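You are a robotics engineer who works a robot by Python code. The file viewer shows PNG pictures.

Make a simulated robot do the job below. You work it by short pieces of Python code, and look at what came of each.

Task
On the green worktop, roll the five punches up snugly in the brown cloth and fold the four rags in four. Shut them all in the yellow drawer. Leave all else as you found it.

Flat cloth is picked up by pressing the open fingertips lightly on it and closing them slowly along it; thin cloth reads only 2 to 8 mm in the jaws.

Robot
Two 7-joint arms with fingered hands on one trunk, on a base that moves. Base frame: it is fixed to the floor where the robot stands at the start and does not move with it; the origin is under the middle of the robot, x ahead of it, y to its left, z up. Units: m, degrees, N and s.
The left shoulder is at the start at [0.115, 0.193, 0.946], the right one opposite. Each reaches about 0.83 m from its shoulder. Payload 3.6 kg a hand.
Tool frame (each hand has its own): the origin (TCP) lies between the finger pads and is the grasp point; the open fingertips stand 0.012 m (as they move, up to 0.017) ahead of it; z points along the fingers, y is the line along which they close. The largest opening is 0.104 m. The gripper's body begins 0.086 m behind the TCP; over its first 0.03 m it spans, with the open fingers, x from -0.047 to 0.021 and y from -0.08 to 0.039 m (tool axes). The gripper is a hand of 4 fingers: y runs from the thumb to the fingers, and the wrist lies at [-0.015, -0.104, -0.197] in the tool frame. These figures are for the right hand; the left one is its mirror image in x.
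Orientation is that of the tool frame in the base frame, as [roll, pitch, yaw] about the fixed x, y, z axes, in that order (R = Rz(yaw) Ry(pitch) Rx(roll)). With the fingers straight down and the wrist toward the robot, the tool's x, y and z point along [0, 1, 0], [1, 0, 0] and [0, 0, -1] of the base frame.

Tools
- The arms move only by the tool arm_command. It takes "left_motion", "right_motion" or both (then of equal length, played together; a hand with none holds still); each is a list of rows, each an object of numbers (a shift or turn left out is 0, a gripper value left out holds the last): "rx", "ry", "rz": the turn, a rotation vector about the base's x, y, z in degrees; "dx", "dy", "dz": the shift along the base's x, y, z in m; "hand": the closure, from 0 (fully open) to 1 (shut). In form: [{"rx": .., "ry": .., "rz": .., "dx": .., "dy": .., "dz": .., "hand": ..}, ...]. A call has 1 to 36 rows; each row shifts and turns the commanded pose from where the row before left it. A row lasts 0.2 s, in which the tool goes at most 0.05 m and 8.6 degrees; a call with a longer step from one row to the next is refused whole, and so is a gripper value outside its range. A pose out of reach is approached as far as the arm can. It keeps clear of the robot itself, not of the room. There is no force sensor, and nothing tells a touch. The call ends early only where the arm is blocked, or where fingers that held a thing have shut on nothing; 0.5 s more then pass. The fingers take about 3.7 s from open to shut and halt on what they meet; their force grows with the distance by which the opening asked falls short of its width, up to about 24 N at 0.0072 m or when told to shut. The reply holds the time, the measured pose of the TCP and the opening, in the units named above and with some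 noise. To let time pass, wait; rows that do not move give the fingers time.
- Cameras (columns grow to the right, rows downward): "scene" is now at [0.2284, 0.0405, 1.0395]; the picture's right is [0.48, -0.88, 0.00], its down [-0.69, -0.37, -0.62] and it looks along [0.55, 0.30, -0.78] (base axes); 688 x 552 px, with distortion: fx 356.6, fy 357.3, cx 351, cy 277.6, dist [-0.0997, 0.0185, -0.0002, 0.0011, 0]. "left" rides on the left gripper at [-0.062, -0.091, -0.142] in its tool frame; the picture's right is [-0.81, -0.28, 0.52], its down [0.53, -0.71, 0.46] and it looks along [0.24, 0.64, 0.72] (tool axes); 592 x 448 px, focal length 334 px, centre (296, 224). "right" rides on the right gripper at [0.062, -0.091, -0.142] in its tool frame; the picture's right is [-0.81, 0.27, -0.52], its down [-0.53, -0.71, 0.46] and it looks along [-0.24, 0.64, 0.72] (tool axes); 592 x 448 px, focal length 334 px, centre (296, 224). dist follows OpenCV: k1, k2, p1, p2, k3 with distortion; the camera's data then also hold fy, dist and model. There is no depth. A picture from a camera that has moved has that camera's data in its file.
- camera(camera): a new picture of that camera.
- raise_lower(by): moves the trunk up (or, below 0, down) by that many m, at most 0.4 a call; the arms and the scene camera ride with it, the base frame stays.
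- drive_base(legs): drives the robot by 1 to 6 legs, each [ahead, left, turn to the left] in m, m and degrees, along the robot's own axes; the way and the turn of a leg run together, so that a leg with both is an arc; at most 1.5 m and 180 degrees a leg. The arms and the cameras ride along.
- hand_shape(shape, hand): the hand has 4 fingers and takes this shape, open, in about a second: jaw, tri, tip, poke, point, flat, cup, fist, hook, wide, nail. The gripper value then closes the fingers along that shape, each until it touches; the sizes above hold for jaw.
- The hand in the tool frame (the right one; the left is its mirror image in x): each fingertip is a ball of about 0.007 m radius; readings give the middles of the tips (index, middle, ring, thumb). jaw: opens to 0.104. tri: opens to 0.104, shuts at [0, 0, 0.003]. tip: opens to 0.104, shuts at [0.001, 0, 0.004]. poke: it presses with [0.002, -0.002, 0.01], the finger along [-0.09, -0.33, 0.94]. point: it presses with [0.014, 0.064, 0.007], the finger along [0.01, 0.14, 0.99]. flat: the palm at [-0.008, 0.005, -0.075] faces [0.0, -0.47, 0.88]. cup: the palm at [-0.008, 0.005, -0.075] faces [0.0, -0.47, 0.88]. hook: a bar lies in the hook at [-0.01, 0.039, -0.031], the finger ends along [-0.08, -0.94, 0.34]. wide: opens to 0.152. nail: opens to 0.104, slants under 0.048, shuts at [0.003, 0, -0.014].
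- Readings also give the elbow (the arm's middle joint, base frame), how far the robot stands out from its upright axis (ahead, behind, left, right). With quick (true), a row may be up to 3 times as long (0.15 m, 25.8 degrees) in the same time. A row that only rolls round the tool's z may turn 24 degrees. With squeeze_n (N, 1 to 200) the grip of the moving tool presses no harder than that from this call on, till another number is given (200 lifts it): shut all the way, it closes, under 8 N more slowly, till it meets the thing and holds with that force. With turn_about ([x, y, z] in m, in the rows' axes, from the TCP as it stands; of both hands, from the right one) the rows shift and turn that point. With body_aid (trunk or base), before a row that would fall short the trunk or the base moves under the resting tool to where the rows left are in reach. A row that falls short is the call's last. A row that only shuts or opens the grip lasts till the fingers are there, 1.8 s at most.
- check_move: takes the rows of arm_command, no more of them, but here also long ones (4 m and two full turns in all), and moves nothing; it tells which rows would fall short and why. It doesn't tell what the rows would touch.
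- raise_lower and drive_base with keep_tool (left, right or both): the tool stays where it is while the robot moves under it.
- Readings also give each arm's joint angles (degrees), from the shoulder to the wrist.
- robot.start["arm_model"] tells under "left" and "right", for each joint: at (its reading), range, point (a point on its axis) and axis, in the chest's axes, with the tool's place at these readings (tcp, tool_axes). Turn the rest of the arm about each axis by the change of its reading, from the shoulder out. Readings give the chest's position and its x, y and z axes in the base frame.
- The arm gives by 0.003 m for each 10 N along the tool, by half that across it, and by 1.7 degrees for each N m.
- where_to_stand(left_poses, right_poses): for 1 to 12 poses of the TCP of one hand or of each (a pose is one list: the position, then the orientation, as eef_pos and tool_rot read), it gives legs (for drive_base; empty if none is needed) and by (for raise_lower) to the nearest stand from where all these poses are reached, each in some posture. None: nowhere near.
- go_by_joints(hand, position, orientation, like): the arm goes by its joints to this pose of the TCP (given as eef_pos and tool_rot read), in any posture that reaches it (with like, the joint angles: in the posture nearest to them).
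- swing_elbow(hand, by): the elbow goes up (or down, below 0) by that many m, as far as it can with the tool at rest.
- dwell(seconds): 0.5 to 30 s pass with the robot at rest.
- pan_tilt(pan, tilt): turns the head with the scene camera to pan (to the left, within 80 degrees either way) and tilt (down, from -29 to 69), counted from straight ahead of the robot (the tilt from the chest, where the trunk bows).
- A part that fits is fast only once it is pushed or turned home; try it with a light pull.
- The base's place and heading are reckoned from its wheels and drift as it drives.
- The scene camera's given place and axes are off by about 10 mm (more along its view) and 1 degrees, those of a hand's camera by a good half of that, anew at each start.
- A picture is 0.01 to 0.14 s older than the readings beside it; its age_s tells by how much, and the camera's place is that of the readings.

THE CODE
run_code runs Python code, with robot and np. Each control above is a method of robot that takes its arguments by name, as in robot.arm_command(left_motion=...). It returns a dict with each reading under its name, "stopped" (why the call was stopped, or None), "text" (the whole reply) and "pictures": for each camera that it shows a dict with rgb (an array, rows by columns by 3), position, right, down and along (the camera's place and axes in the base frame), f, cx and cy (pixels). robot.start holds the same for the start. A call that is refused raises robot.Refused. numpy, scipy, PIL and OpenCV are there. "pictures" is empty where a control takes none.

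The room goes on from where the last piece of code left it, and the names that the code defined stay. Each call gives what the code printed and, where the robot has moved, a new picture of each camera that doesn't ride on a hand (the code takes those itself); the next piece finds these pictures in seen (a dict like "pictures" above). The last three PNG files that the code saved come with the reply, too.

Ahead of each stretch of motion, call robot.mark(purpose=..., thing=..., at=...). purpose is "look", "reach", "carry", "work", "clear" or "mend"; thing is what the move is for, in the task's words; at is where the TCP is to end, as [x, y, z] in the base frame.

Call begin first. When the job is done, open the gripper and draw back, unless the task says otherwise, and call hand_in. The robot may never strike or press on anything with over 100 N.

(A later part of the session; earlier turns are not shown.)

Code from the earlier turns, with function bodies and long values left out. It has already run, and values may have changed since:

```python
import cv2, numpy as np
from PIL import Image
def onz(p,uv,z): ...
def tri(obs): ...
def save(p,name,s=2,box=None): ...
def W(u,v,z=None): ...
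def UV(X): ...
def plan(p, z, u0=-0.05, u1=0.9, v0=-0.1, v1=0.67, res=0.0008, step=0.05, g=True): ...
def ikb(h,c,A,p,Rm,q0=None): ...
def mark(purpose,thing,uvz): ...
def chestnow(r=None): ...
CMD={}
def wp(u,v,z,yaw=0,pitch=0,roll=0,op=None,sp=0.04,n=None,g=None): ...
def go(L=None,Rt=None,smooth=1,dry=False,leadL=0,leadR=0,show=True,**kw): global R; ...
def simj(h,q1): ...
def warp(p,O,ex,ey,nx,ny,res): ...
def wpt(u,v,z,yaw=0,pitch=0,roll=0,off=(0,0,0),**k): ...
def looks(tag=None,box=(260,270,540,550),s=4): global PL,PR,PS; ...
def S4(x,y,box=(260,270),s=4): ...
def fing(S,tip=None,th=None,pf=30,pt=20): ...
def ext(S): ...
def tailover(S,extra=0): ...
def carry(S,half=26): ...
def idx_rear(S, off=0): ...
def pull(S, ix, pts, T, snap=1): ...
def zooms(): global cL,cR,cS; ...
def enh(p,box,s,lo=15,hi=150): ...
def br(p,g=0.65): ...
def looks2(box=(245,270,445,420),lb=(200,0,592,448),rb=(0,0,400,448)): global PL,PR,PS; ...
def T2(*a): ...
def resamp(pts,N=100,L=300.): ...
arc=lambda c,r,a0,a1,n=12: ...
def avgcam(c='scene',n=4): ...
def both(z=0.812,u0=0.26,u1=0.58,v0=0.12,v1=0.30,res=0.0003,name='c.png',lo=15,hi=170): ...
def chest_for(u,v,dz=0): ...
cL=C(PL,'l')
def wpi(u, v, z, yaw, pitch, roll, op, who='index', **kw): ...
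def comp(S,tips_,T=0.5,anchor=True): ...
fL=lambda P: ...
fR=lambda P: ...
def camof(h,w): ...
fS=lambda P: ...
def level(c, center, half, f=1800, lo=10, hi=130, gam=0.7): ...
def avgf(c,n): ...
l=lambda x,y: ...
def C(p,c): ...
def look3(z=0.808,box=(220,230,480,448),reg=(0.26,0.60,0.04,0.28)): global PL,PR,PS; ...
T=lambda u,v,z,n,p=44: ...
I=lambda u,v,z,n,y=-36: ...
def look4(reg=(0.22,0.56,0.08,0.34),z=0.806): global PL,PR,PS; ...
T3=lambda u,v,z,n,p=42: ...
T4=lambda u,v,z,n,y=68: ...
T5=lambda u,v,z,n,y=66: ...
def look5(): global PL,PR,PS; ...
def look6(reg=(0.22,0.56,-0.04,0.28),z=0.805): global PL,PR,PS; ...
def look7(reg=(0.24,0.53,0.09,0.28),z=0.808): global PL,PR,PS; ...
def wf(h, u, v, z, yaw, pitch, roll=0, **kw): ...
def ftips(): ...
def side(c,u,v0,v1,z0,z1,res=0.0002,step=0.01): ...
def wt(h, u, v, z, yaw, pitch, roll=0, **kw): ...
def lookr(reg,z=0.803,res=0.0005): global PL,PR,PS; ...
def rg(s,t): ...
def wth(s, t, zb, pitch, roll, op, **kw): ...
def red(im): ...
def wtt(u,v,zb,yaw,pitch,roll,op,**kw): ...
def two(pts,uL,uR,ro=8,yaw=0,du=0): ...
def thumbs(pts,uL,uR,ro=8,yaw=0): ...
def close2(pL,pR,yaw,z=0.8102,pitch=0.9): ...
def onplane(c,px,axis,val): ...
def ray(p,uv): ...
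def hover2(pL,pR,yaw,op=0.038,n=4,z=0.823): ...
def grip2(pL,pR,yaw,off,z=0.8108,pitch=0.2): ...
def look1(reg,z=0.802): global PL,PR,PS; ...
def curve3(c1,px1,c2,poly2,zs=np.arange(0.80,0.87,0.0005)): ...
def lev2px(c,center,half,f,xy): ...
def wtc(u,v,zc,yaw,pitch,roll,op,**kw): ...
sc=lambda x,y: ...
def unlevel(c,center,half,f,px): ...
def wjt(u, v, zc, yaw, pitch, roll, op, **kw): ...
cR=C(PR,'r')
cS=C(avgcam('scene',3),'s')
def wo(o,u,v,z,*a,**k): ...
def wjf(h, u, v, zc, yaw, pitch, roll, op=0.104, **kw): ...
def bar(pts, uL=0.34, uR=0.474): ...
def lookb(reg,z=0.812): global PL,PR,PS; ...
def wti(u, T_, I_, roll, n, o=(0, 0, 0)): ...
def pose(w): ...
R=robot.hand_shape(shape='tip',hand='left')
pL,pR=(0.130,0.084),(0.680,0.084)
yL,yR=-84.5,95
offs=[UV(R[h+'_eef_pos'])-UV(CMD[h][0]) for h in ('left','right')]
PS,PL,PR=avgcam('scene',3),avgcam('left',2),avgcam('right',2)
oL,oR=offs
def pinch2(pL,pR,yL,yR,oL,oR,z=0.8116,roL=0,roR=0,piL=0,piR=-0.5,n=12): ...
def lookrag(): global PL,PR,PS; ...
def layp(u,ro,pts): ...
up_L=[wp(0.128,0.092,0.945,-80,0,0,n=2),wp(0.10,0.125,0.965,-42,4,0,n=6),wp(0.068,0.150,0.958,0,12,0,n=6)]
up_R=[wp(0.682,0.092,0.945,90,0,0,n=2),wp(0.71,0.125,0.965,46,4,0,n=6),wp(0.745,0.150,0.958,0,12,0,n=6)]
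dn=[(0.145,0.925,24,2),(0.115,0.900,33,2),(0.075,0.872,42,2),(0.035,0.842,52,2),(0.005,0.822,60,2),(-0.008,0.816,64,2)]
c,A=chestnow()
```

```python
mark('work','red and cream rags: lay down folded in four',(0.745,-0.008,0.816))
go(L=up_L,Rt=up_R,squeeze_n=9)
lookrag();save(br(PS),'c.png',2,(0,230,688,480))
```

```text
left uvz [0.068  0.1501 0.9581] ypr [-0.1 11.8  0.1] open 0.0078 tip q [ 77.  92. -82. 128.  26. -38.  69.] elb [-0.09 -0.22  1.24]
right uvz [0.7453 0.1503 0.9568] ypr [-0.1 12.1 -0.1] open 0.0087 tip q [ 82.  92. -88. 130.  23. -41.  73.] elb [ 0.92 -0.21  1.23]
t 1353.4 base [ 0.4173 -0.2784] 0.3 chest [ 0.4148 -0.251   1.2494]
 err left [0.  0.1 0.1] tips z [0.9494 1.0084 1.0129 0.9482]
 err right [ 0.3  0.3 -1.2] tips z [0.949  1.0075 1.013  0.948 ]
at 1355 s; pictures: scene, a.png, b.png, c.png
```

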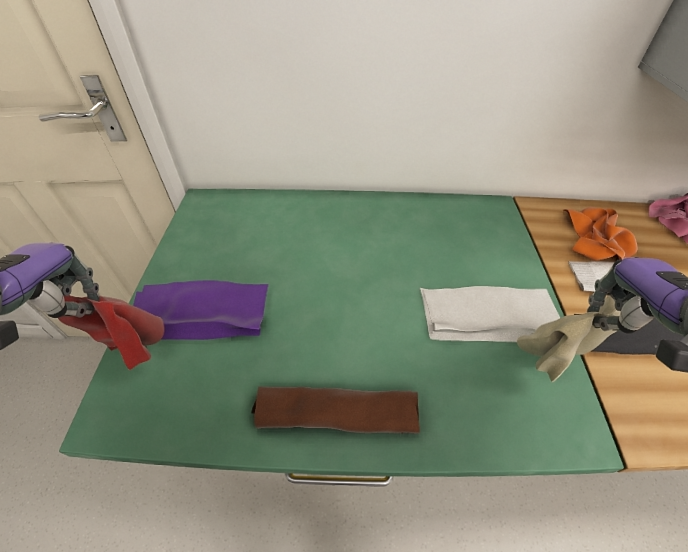

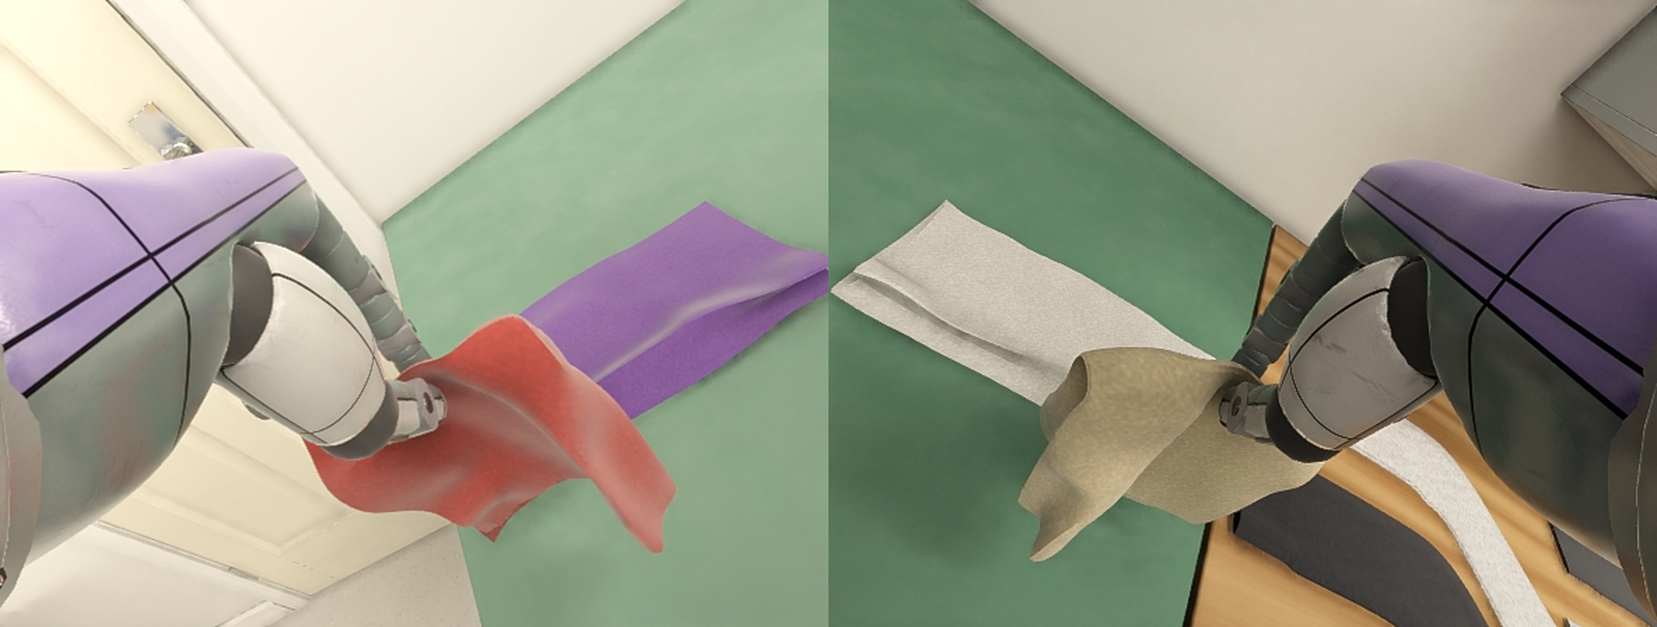

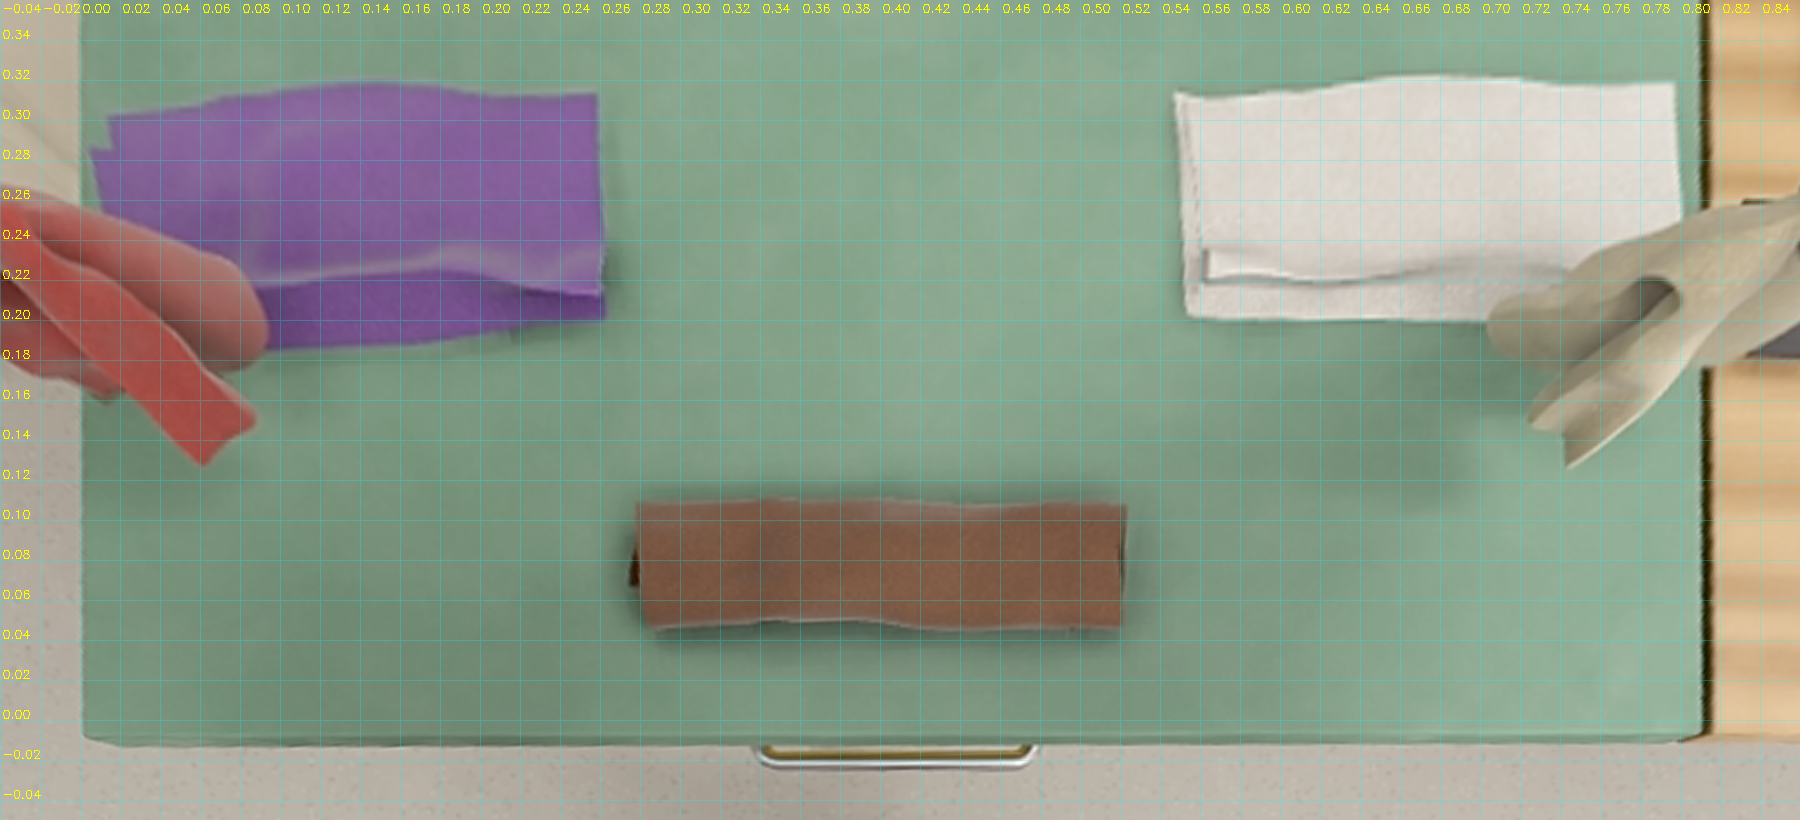

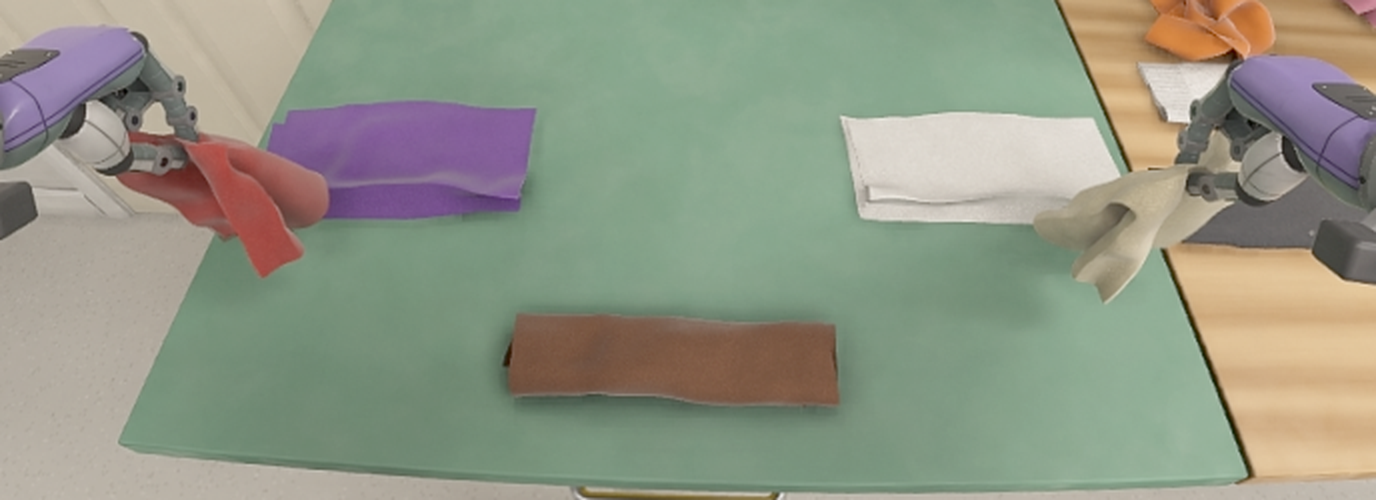

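```python
def t2(c1,p1,c2,p2):
    r=tri([c1,c2],[np.array(p1,float),np.array(p2,float)]) if 0 else None
    a1,a2=np.array(c1['position']),np.array(c2['position'])
    d1=onz(c1,np.array(p1,float),0.5).ravel()-a1;d2=onz(c2,np.array(p2,float),0.5).ravel()-a2
    s=np.linalg.lstsq(np.c_[d1,-d2],a2-a1,rcond=None)[0];X1,X2=a1+s[0]*d1,a2+s[1]*d2
    return np.round(UV((X1+X2)/2),3),round(float(np.linalg.norm(X1-X2)),4)
print(t2(cS,(131,368),cL,(471,393)),t2(cS,(150,357),cL,(482,350)),t2(cS,(110,348),cL,(353,386)))
print(t2(cS,(552,381),cR,(148,400)),t2(cS,(537,368),cR,(136,358)))
```

```text
(array([0.108, 0.096, 0.875]), 0.0005) (array([0.125, 0.118, 0.866]), 0.0032) (array([0.034, 0.144, 0.839]), 0.0018)
(array([0.718, 0.107, 0.848]), 0.0009) (array([0.7  , 0.126, 0.851]), 0.0027)
at 1355 s; pictures: none, as the robot has not moved
```

```python
dn1=[(0.156,0.953,26,2),(0.152,0.940,38,2),(0.125,0.918,43,2),(0.095,0.902,46,2)]
go(L=layp(0.068,0,dn1),Rt=layp(0.745,0,dn1),squeeze_n=9)
lookrag();save(br(PS),'c.png',2,(0,230,688,480))
```

```text
left uvz [0.0688 0.0944 0.9024] ypr [-0.2 45.9 -0.3] open 0.0078 tip q [  57.   86. -104.  122.  -72.  -67.  141.] elb [-0.09 -0.21  1.2 ]
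right uvz [0.745  0.0946 0.9013] ypr [-0.1 46.  -0.1] open 0.0084 tip q [  60.   85. -109.  123.  -71.  -70.  139.] elb [ 0.92 -0.2   1.19]
t 1356.6 base [ 0.4173 -0.2785] 0.3 chest [ 0.4148 -0.2513  1.2494]
 err left [ 0.8 -0.6  0.4] tips z [0.8983 0.935  0.9372 0.8886]
 err right [ 0.  -0.4 -0.7] tips z [0.8983 0.9336 0.9369 0.8889]
at 1357 s; pictures: scene, a.png, b.png, c.png
```

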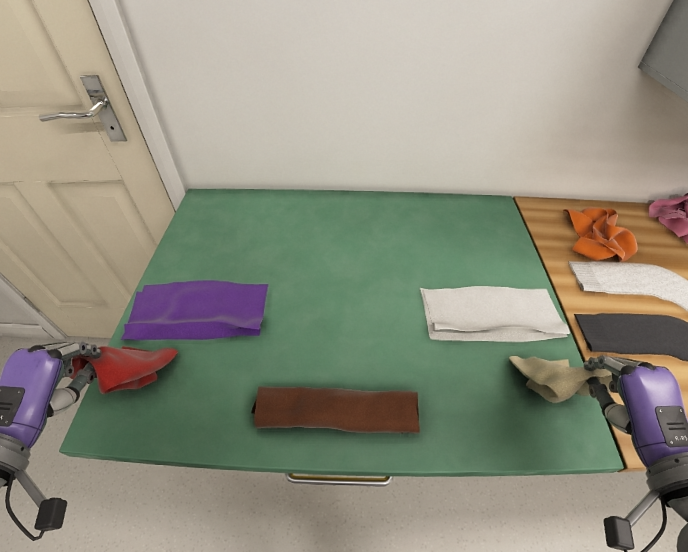

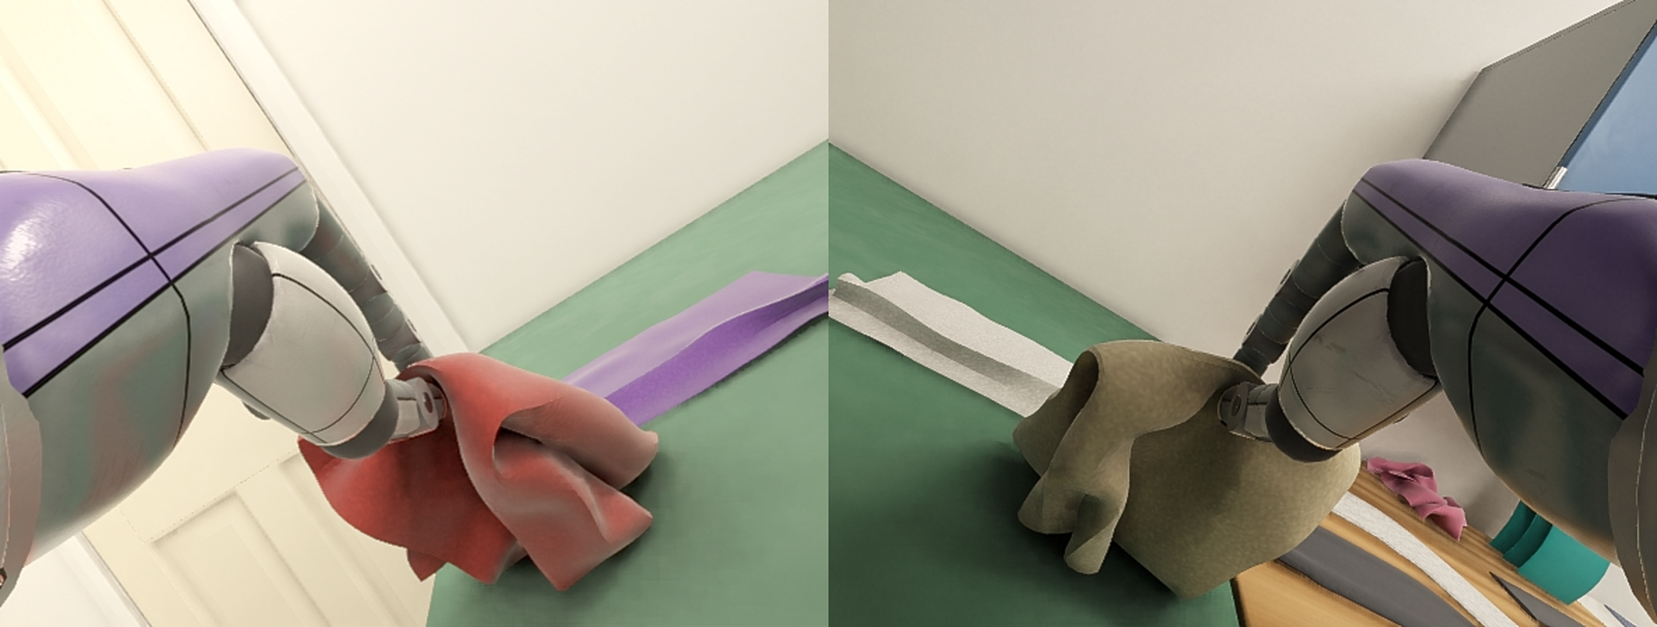

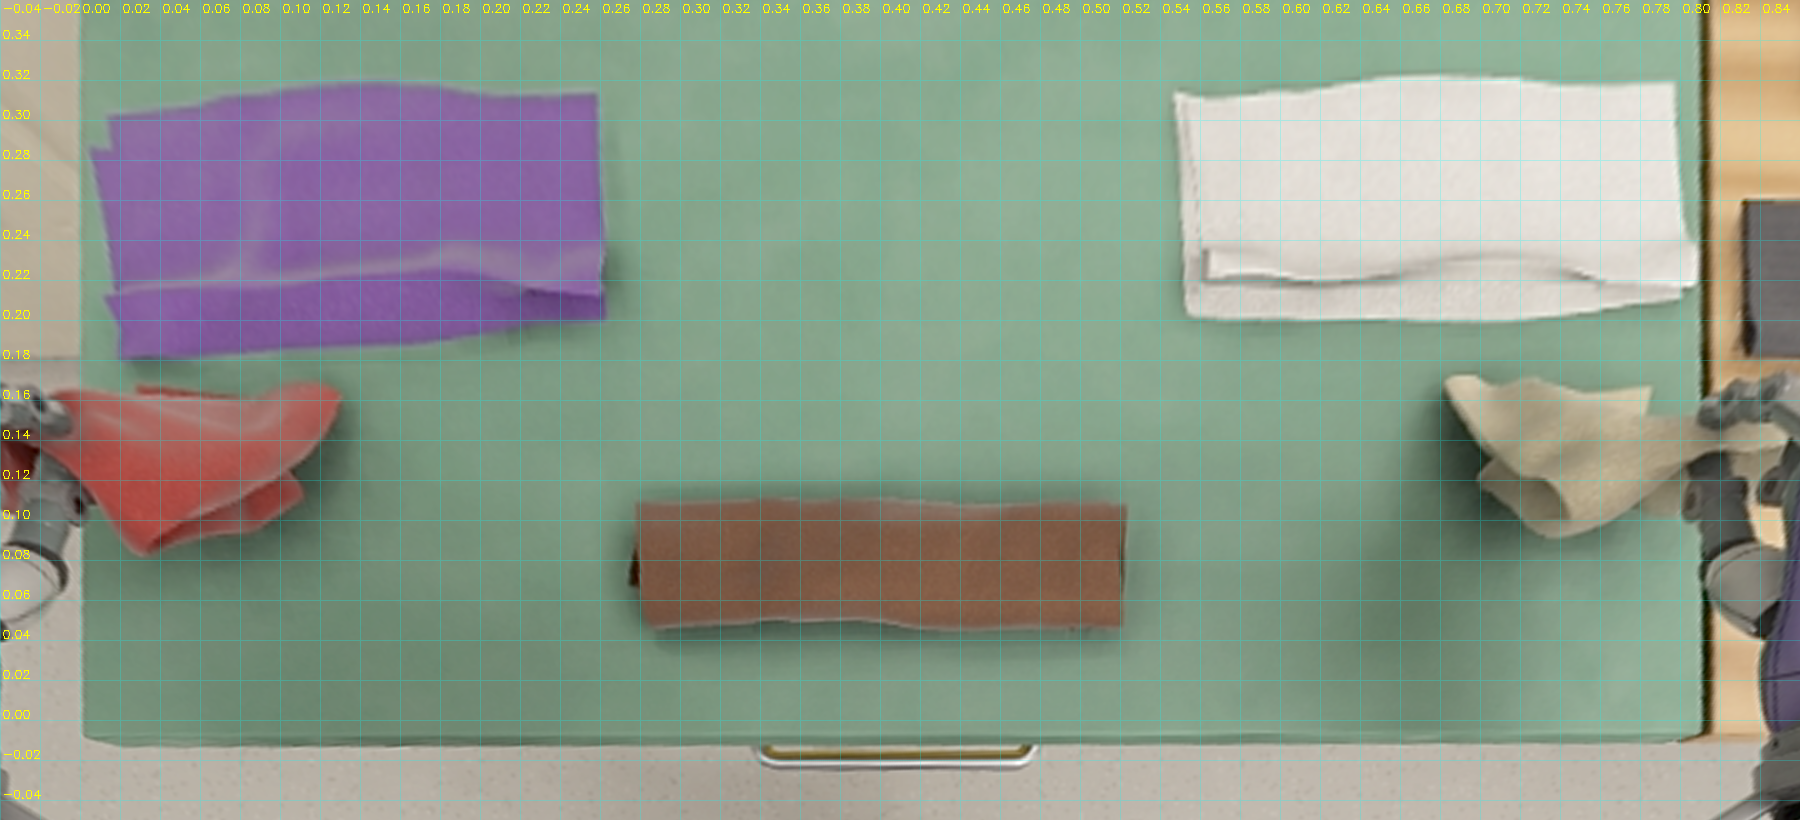

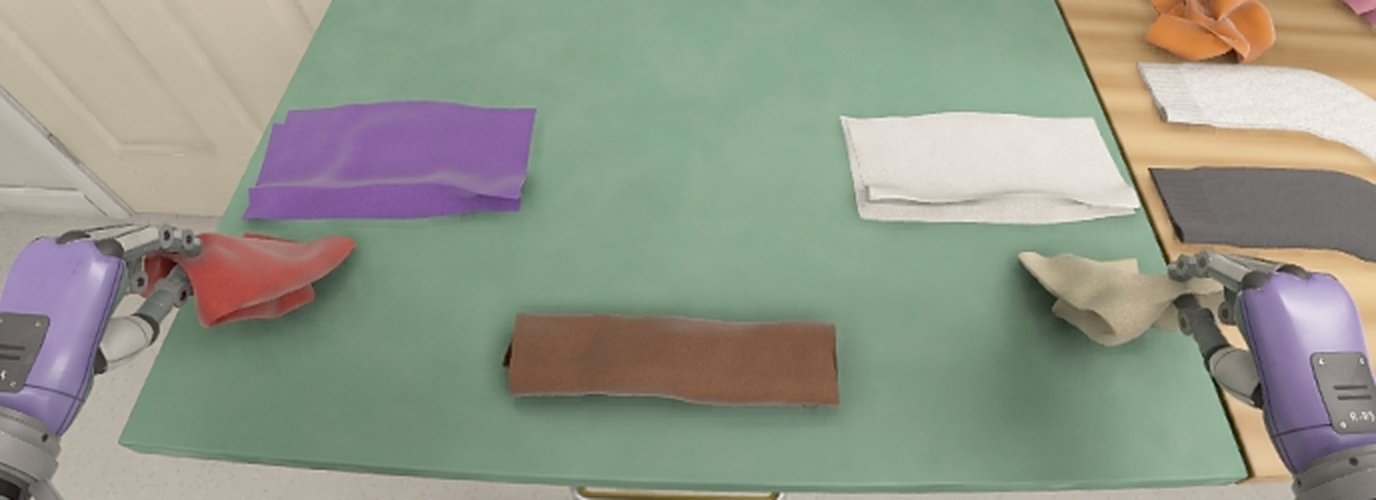

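```python
dn2=[(0.058,0.886,50,2),(0.024,0.858,55,2),(0.0,0.832,60,2),(-0.012,0.816,65,2)]
go(L=layp(0.072,0,dn2),Rt=layp(0.743,0,dn2),squeeze_n=9)
ftips()
lookrag();save(br(PS),'c.png',2,(0,300,688,550))
```

```text
left uvz [ 0.0729 -0.0121  0.8158] ypr [-0.2 64.8 -0.2] open 0.0075 tip q [  35.   62. -110.   90.  -89. -108.  153.] elb [-0.04 -0.2   1.08]
right uvz [ 0.7433 -0.0122  0.8158] ypr [ 0.1 64.7 -0. ] open 0.0084 tip q [  35.   61. -110.   91.  -89. -109.  151.] elb [ 0.87 -0.2   1.07]
t 1359.0 base [ 0.4173 -0.2785] 0.3 chest [ 0.4148 -0.2512  1.2492]
 err left [ 0.9 -0.1 -0.2] tips z [0.8139 0.832  0.8325 0.8008]
 err right [ 0.3 -0.2 -0.2] tips z [0.815  0.8316 0.8331 0.8024]
left [[0.0748, -0.0061, 0.8209], [0.0637, -0.0663, 0.839], [0.0479, -0.0717, 0.8395], [0.073, -0.0144, 0.8078]]
right [[0.7421, -0.0066, 0.822], [0.7529, -0.0675, 0.8386], [0.7686, -0.0733, 0.8401], [0.7441, -0.0145, 0.8094]]
at 1359 s; pictures: scene, a.png, b.png, c.png
```

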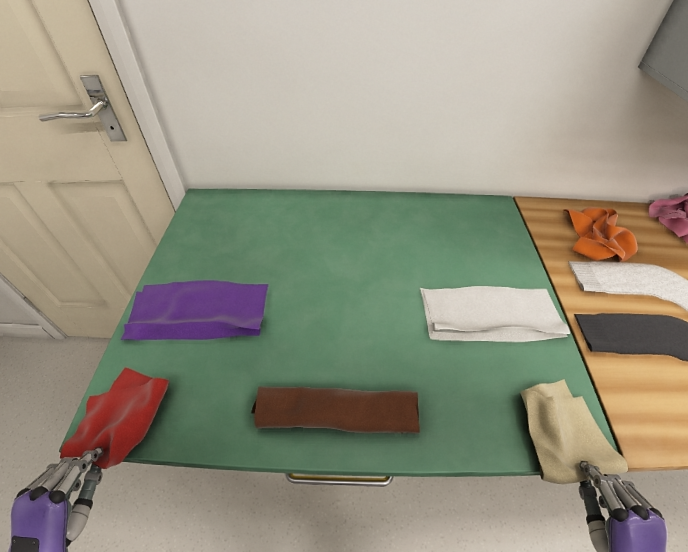

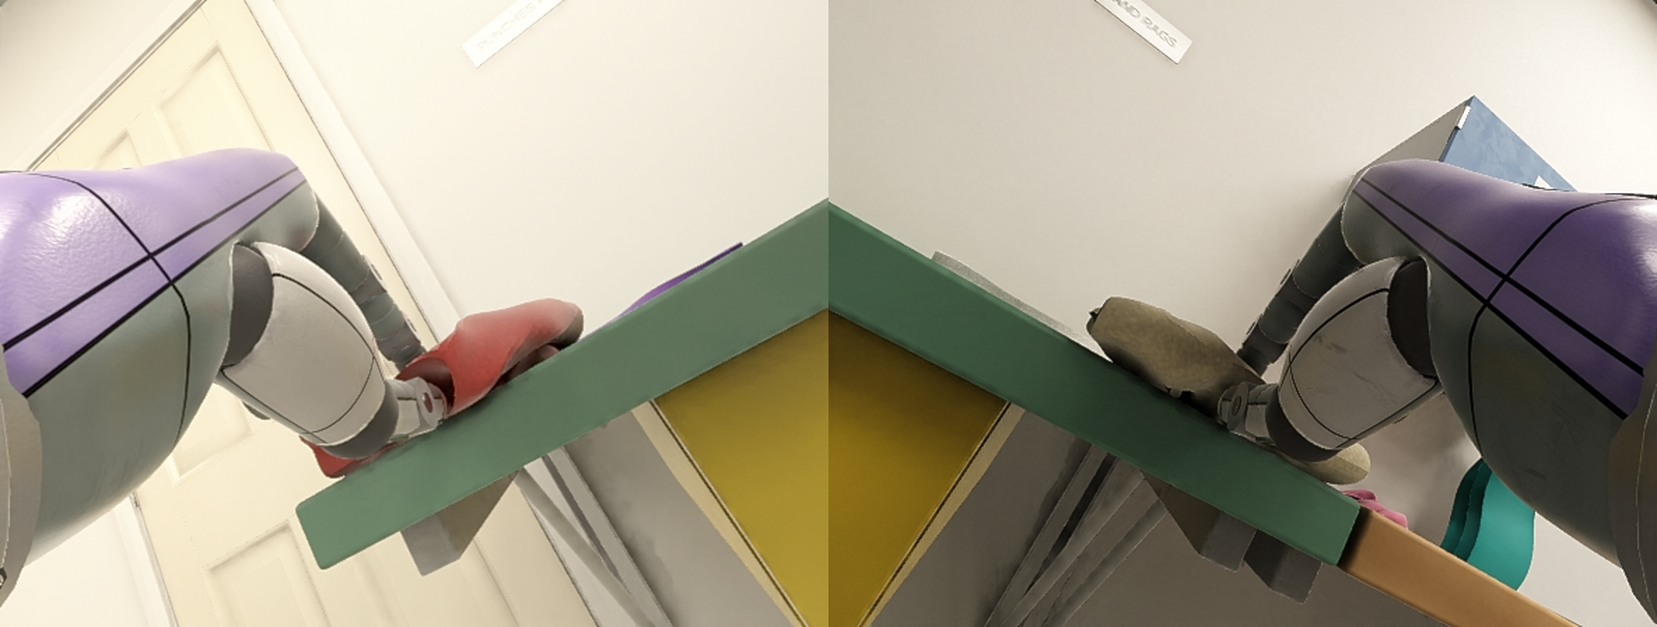

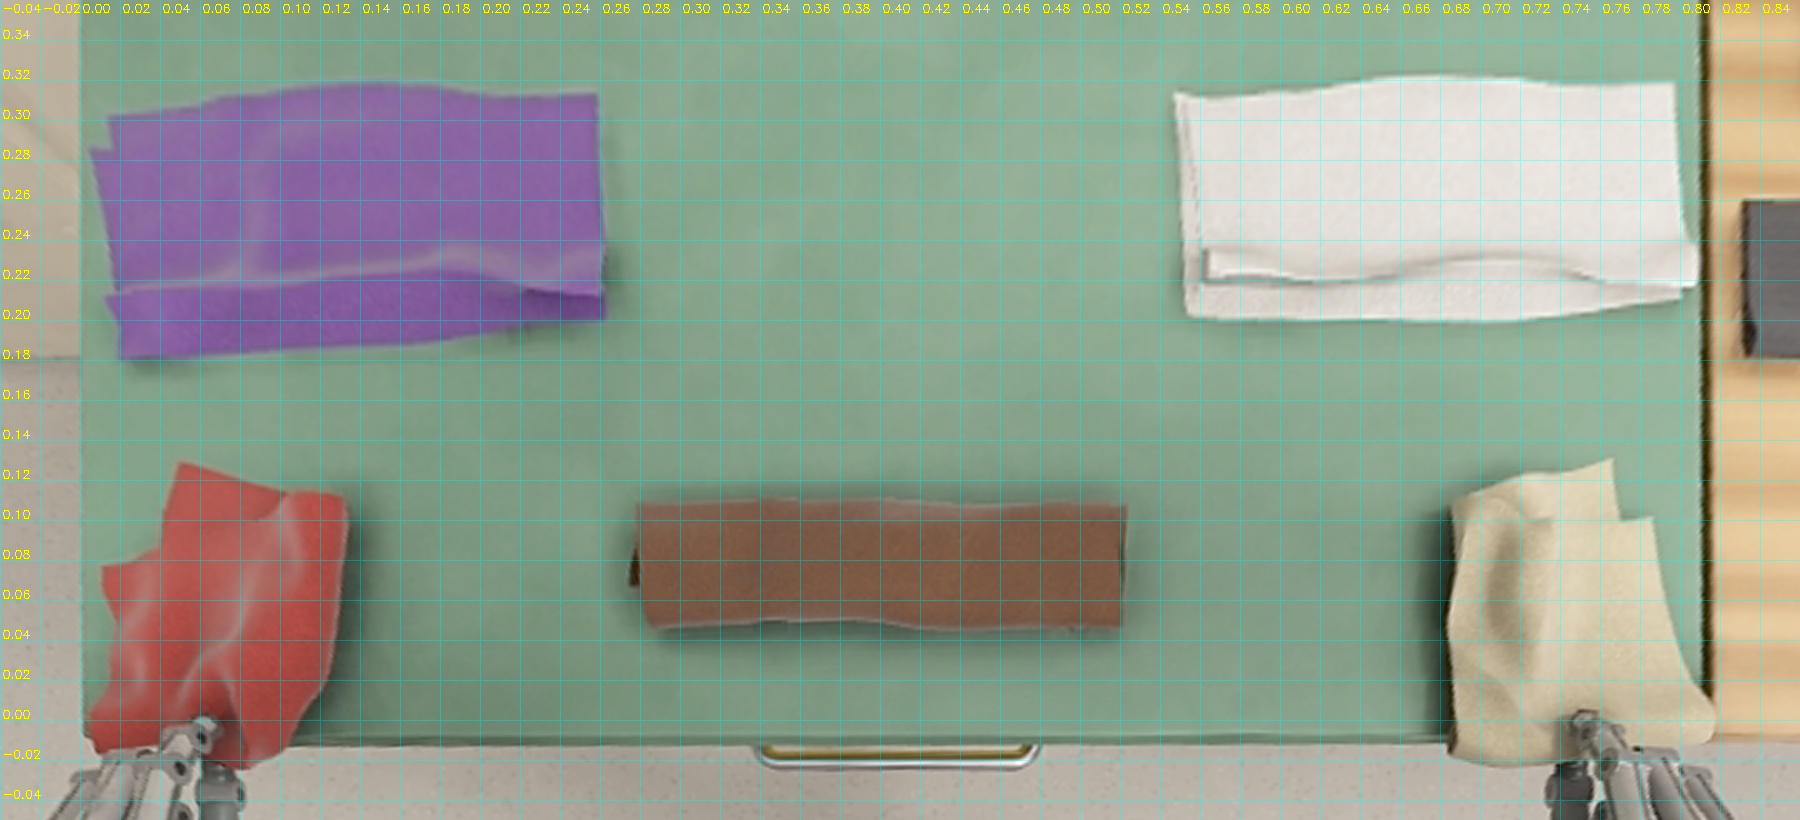

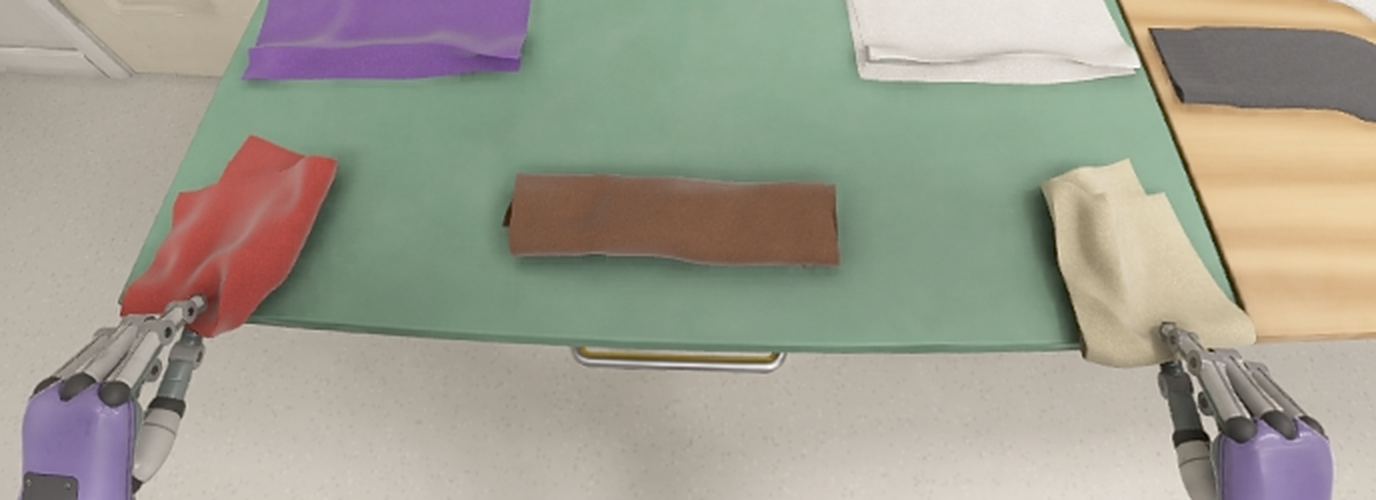

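```python
mark('clear','red and cream rags',(0.743,0.06,0.90))
def rel(u,ro=0,yaw=0): return [wp(u,-0.015,0.8165,yaw,65,ro,op=0.03,n=5),wp(u,-0.045,0.818,yaw,64,ro,op=0.04,n=3),wp(u,-0.062,0.835,yaw,58,ro,op=0.045,n=2),wp(u,-0.045,0.88,yaw,44,ro,op=0.05,n=3),wp(u,0.03,0.91,yaw,24,ro,op=0.052,n=3)]
Ls=rel(0.072)+[wp(0.07,0.09,0.915,-14,10,0,n=3)];Rs=rel(0.743)+[wp(0.745,0.09,0.915,14,10,0,n=3)]
if go(L=Ls,Rt=Rs,dry=True): go(L=Ls,Rt=Rs,squeeze_n=9)
lookrag()
Image.fromarray(np.hstack([plan(br(cL,0.7),0.81,-0.03,0.17,-0.05,0.16,res=0.00025,step=0.02),plan(cR,0.81,0.65,0.85,-0.05,0.16,res=0.00025,step=0.02)])).save('c.png')
```

```text
rows 19 in reach
left uvz [0.0707 0.0898 0.9151] ypr [-14.3   9.7  -0.1] open 0.0513 tip q [ 28. 101. -50. 128.  -1. -18.  88.] elb [-0.09 -0.22  1.28]
right uvz [0.7453 0.0895 0.9144] ypr [14.   9.9 -0.1] open 0.0519 tip q [ 30. 101. -52. 130.  -3. -21.  90.] elb [ 0.92 -0.22  1.28]
t 1364.4 base [ 0.4173 -0.2785] 0.3 chest [ 0.4149 -0.2515  1.2494]
 err left [ 0.7 -0.2  0.1] tips z [0.9099 0.9545 0.9611 0.8998]
 err right [ 0.3 -0.5 -0.6] tips z [0.9086 0.9528 0.9608 0.8986]
at 1364 s; pictures: scene, a.png, b.png, c.png
```

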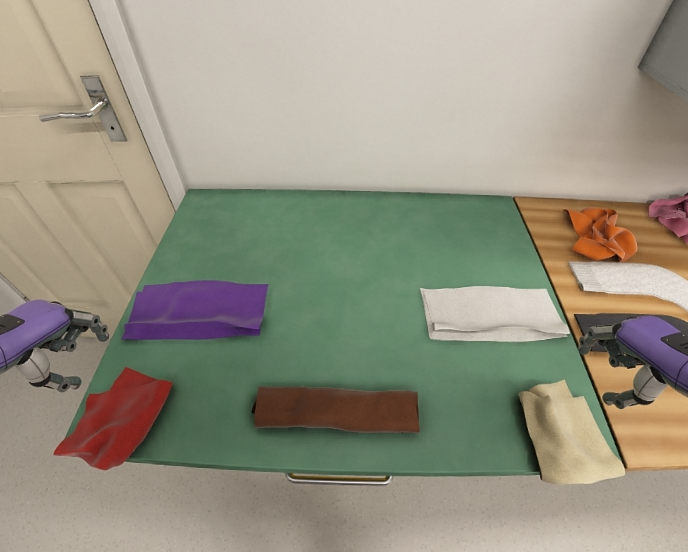

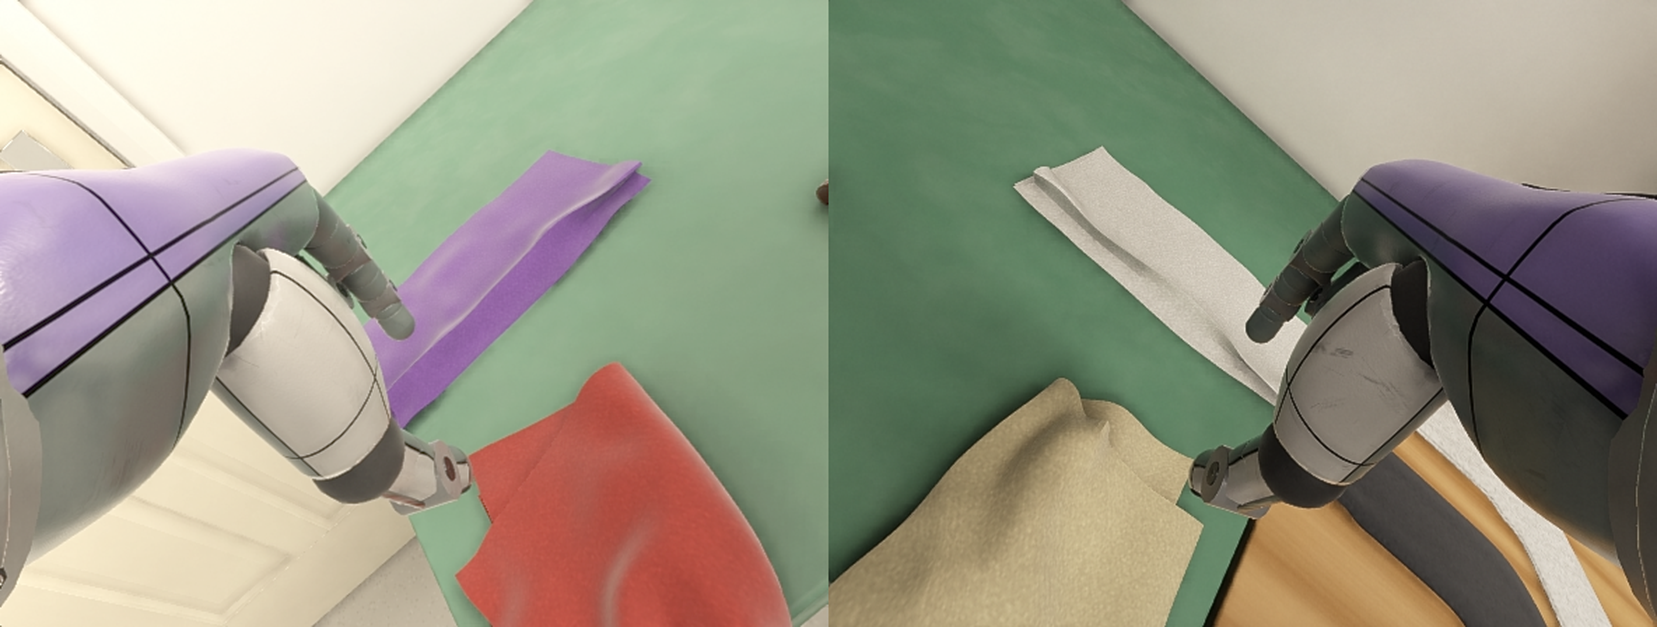

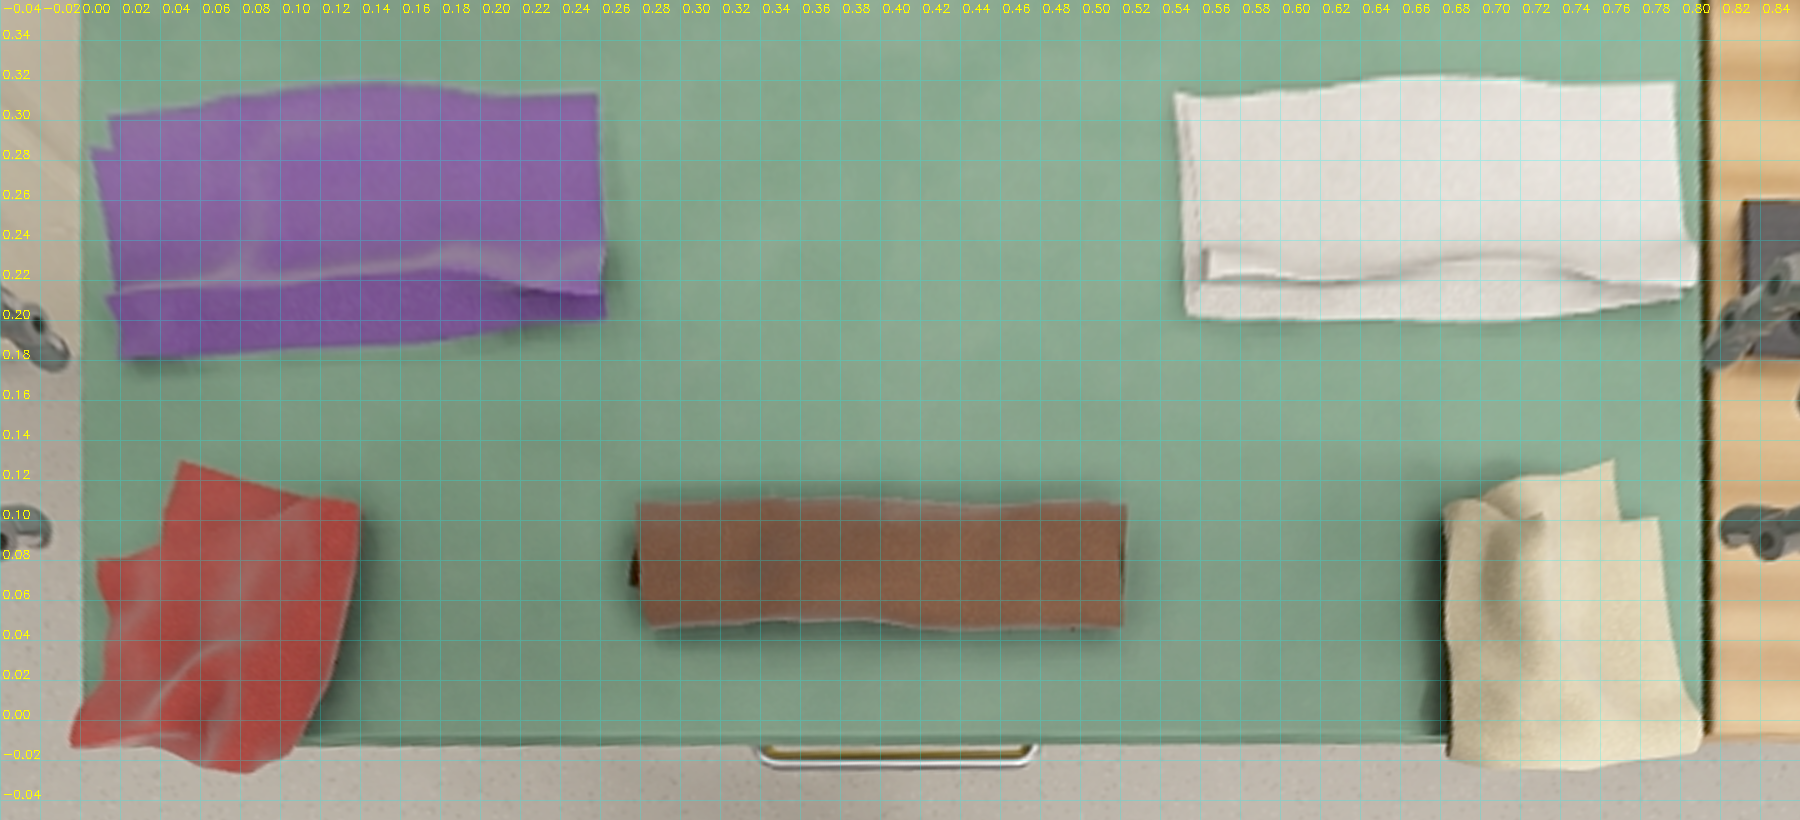

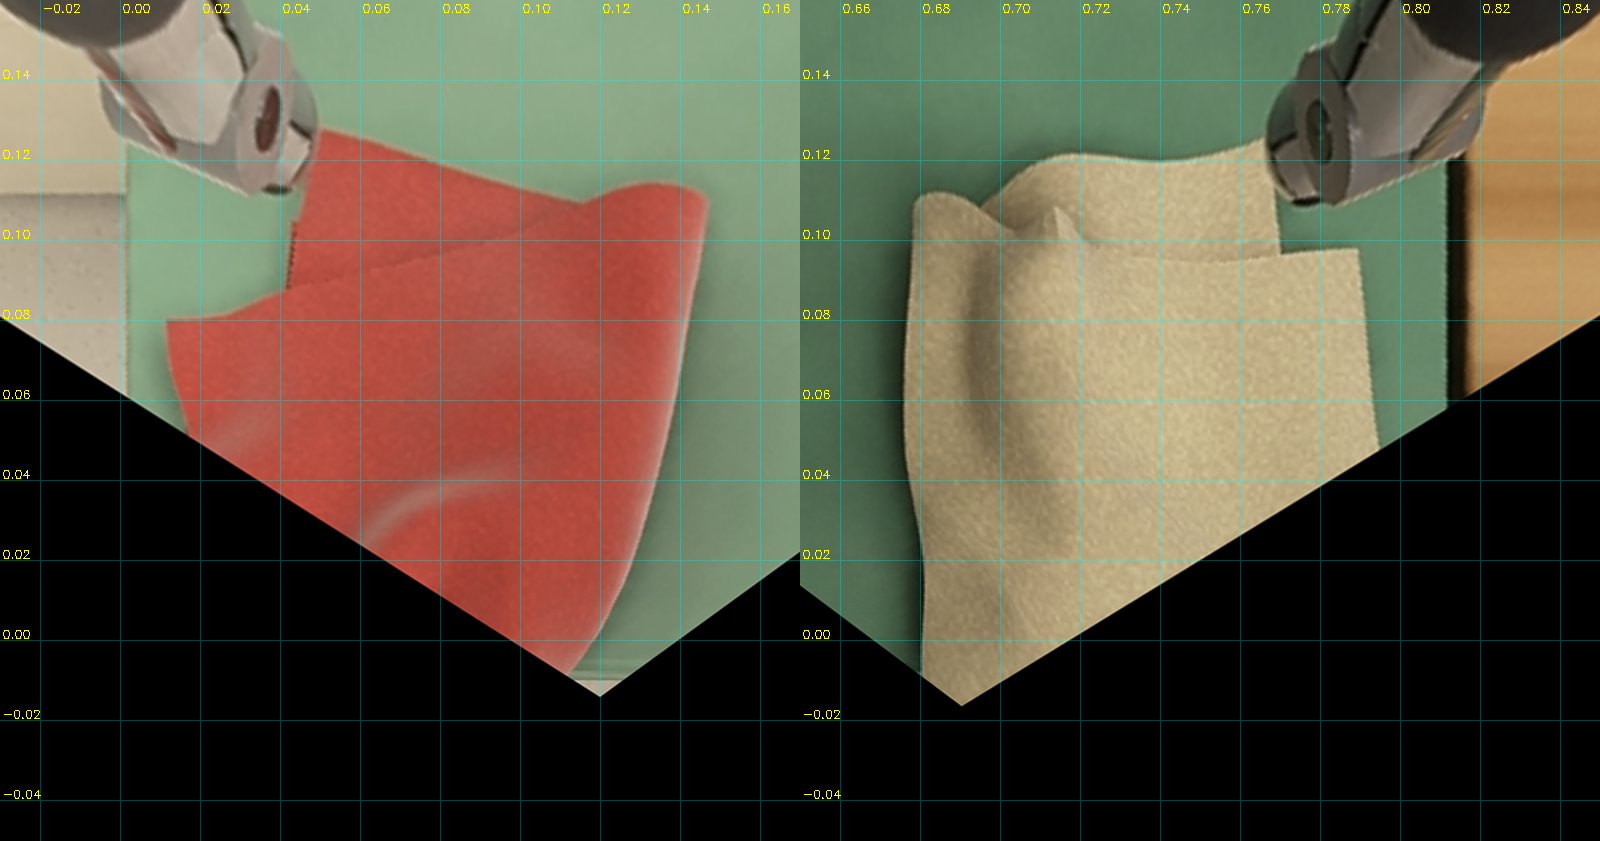

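```python
pL,pR=(0.137,0.252),(0.677,0.260);yL,yR=-86.5,93.5
mark('reach','purple and white rags',(*pR,0.812))
Ls=[wp(0.105,0.18,0.895,-52,4,-8,n=6),wp(0.134,0.246,0.86,-84,0,-15,n=5),wp(*pL,0.83,yL,-0.5,-16,op=0.052,n=2),wp(*pL,0.83,yL,-0.5,-16,n=1)]
Rs=[wp(0.71,0.18,0.895,56,4,8,n=6),wp(0.680,0.254,0.86,91,0,15,n=6),wp(*pR,0.83,yR,-0.5,16,op=0.052,n=1),wp(*pR,0.83,yR,-0.5,16,n=1)]
if go(L=Ls,Rt=Rs,dry=True): go(L=Ls,Rt=Rs,squeeze_n=7)
ftips()
offs=[UV(R[h+'_eef_pos'])-UV(CMD[h][0]) for h in ('left','right')]
lookrag()
a=level(cL,W(0.07,0.08,0.812),(400,300),f=1000,lo=0,hi=220,gam=0.7)
b=level(cR,W(0.74,0.08,0.812),(400,300),f=1000,lo=0,hi=220,gam=0.8)
Image.fromarray(np.hstack([a,b])).save('c.png')
```

```text
rows 14 in reach
left uvz [0.1381 0.2519 0.83  ] ypr [-86.6  -0.6 -16.2] open 0.0513 tip q [-62. 142.  22.  71.  22.  35.  35.] elb [0.04 0.02 1.25]
right uvz [0.6772 0.2597 0.8297] ypr [93.2 -0.8 15.9] open 0.0519 tip q [-64. 145.  22.  66.  20.  41.  34.] elb [0.78 0.03 1.24]
t 1367.8 base [ 0.4173 -0.2785] 0.3 chest [ 0.4147 -0.251   1.249 ]
 err left [ 1.1 -0.1  0. ] tips z [0.8192 0.871  0.8829 0.8207]
 err right [ 0.2 -0.3 -0.3] tips z [0.818  0.8697 0.8829 0.8202]
left [[0.1703, 0.255, 0.8262], [0.1357, 0.2463, 0.878], [0.1304, 0.26, 0.8899], [0.1043, 0.2503, 0.8277]]
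right [[0.6443, 0.2594, 0.825], [0.6805, 0.2544, 0.8767], [0.6834, 0.2682, 0.8899], [0.7114, 0.2621, 0.8272]]
at 1368 s; pictures: scene, a.png, b.png, c.png
```

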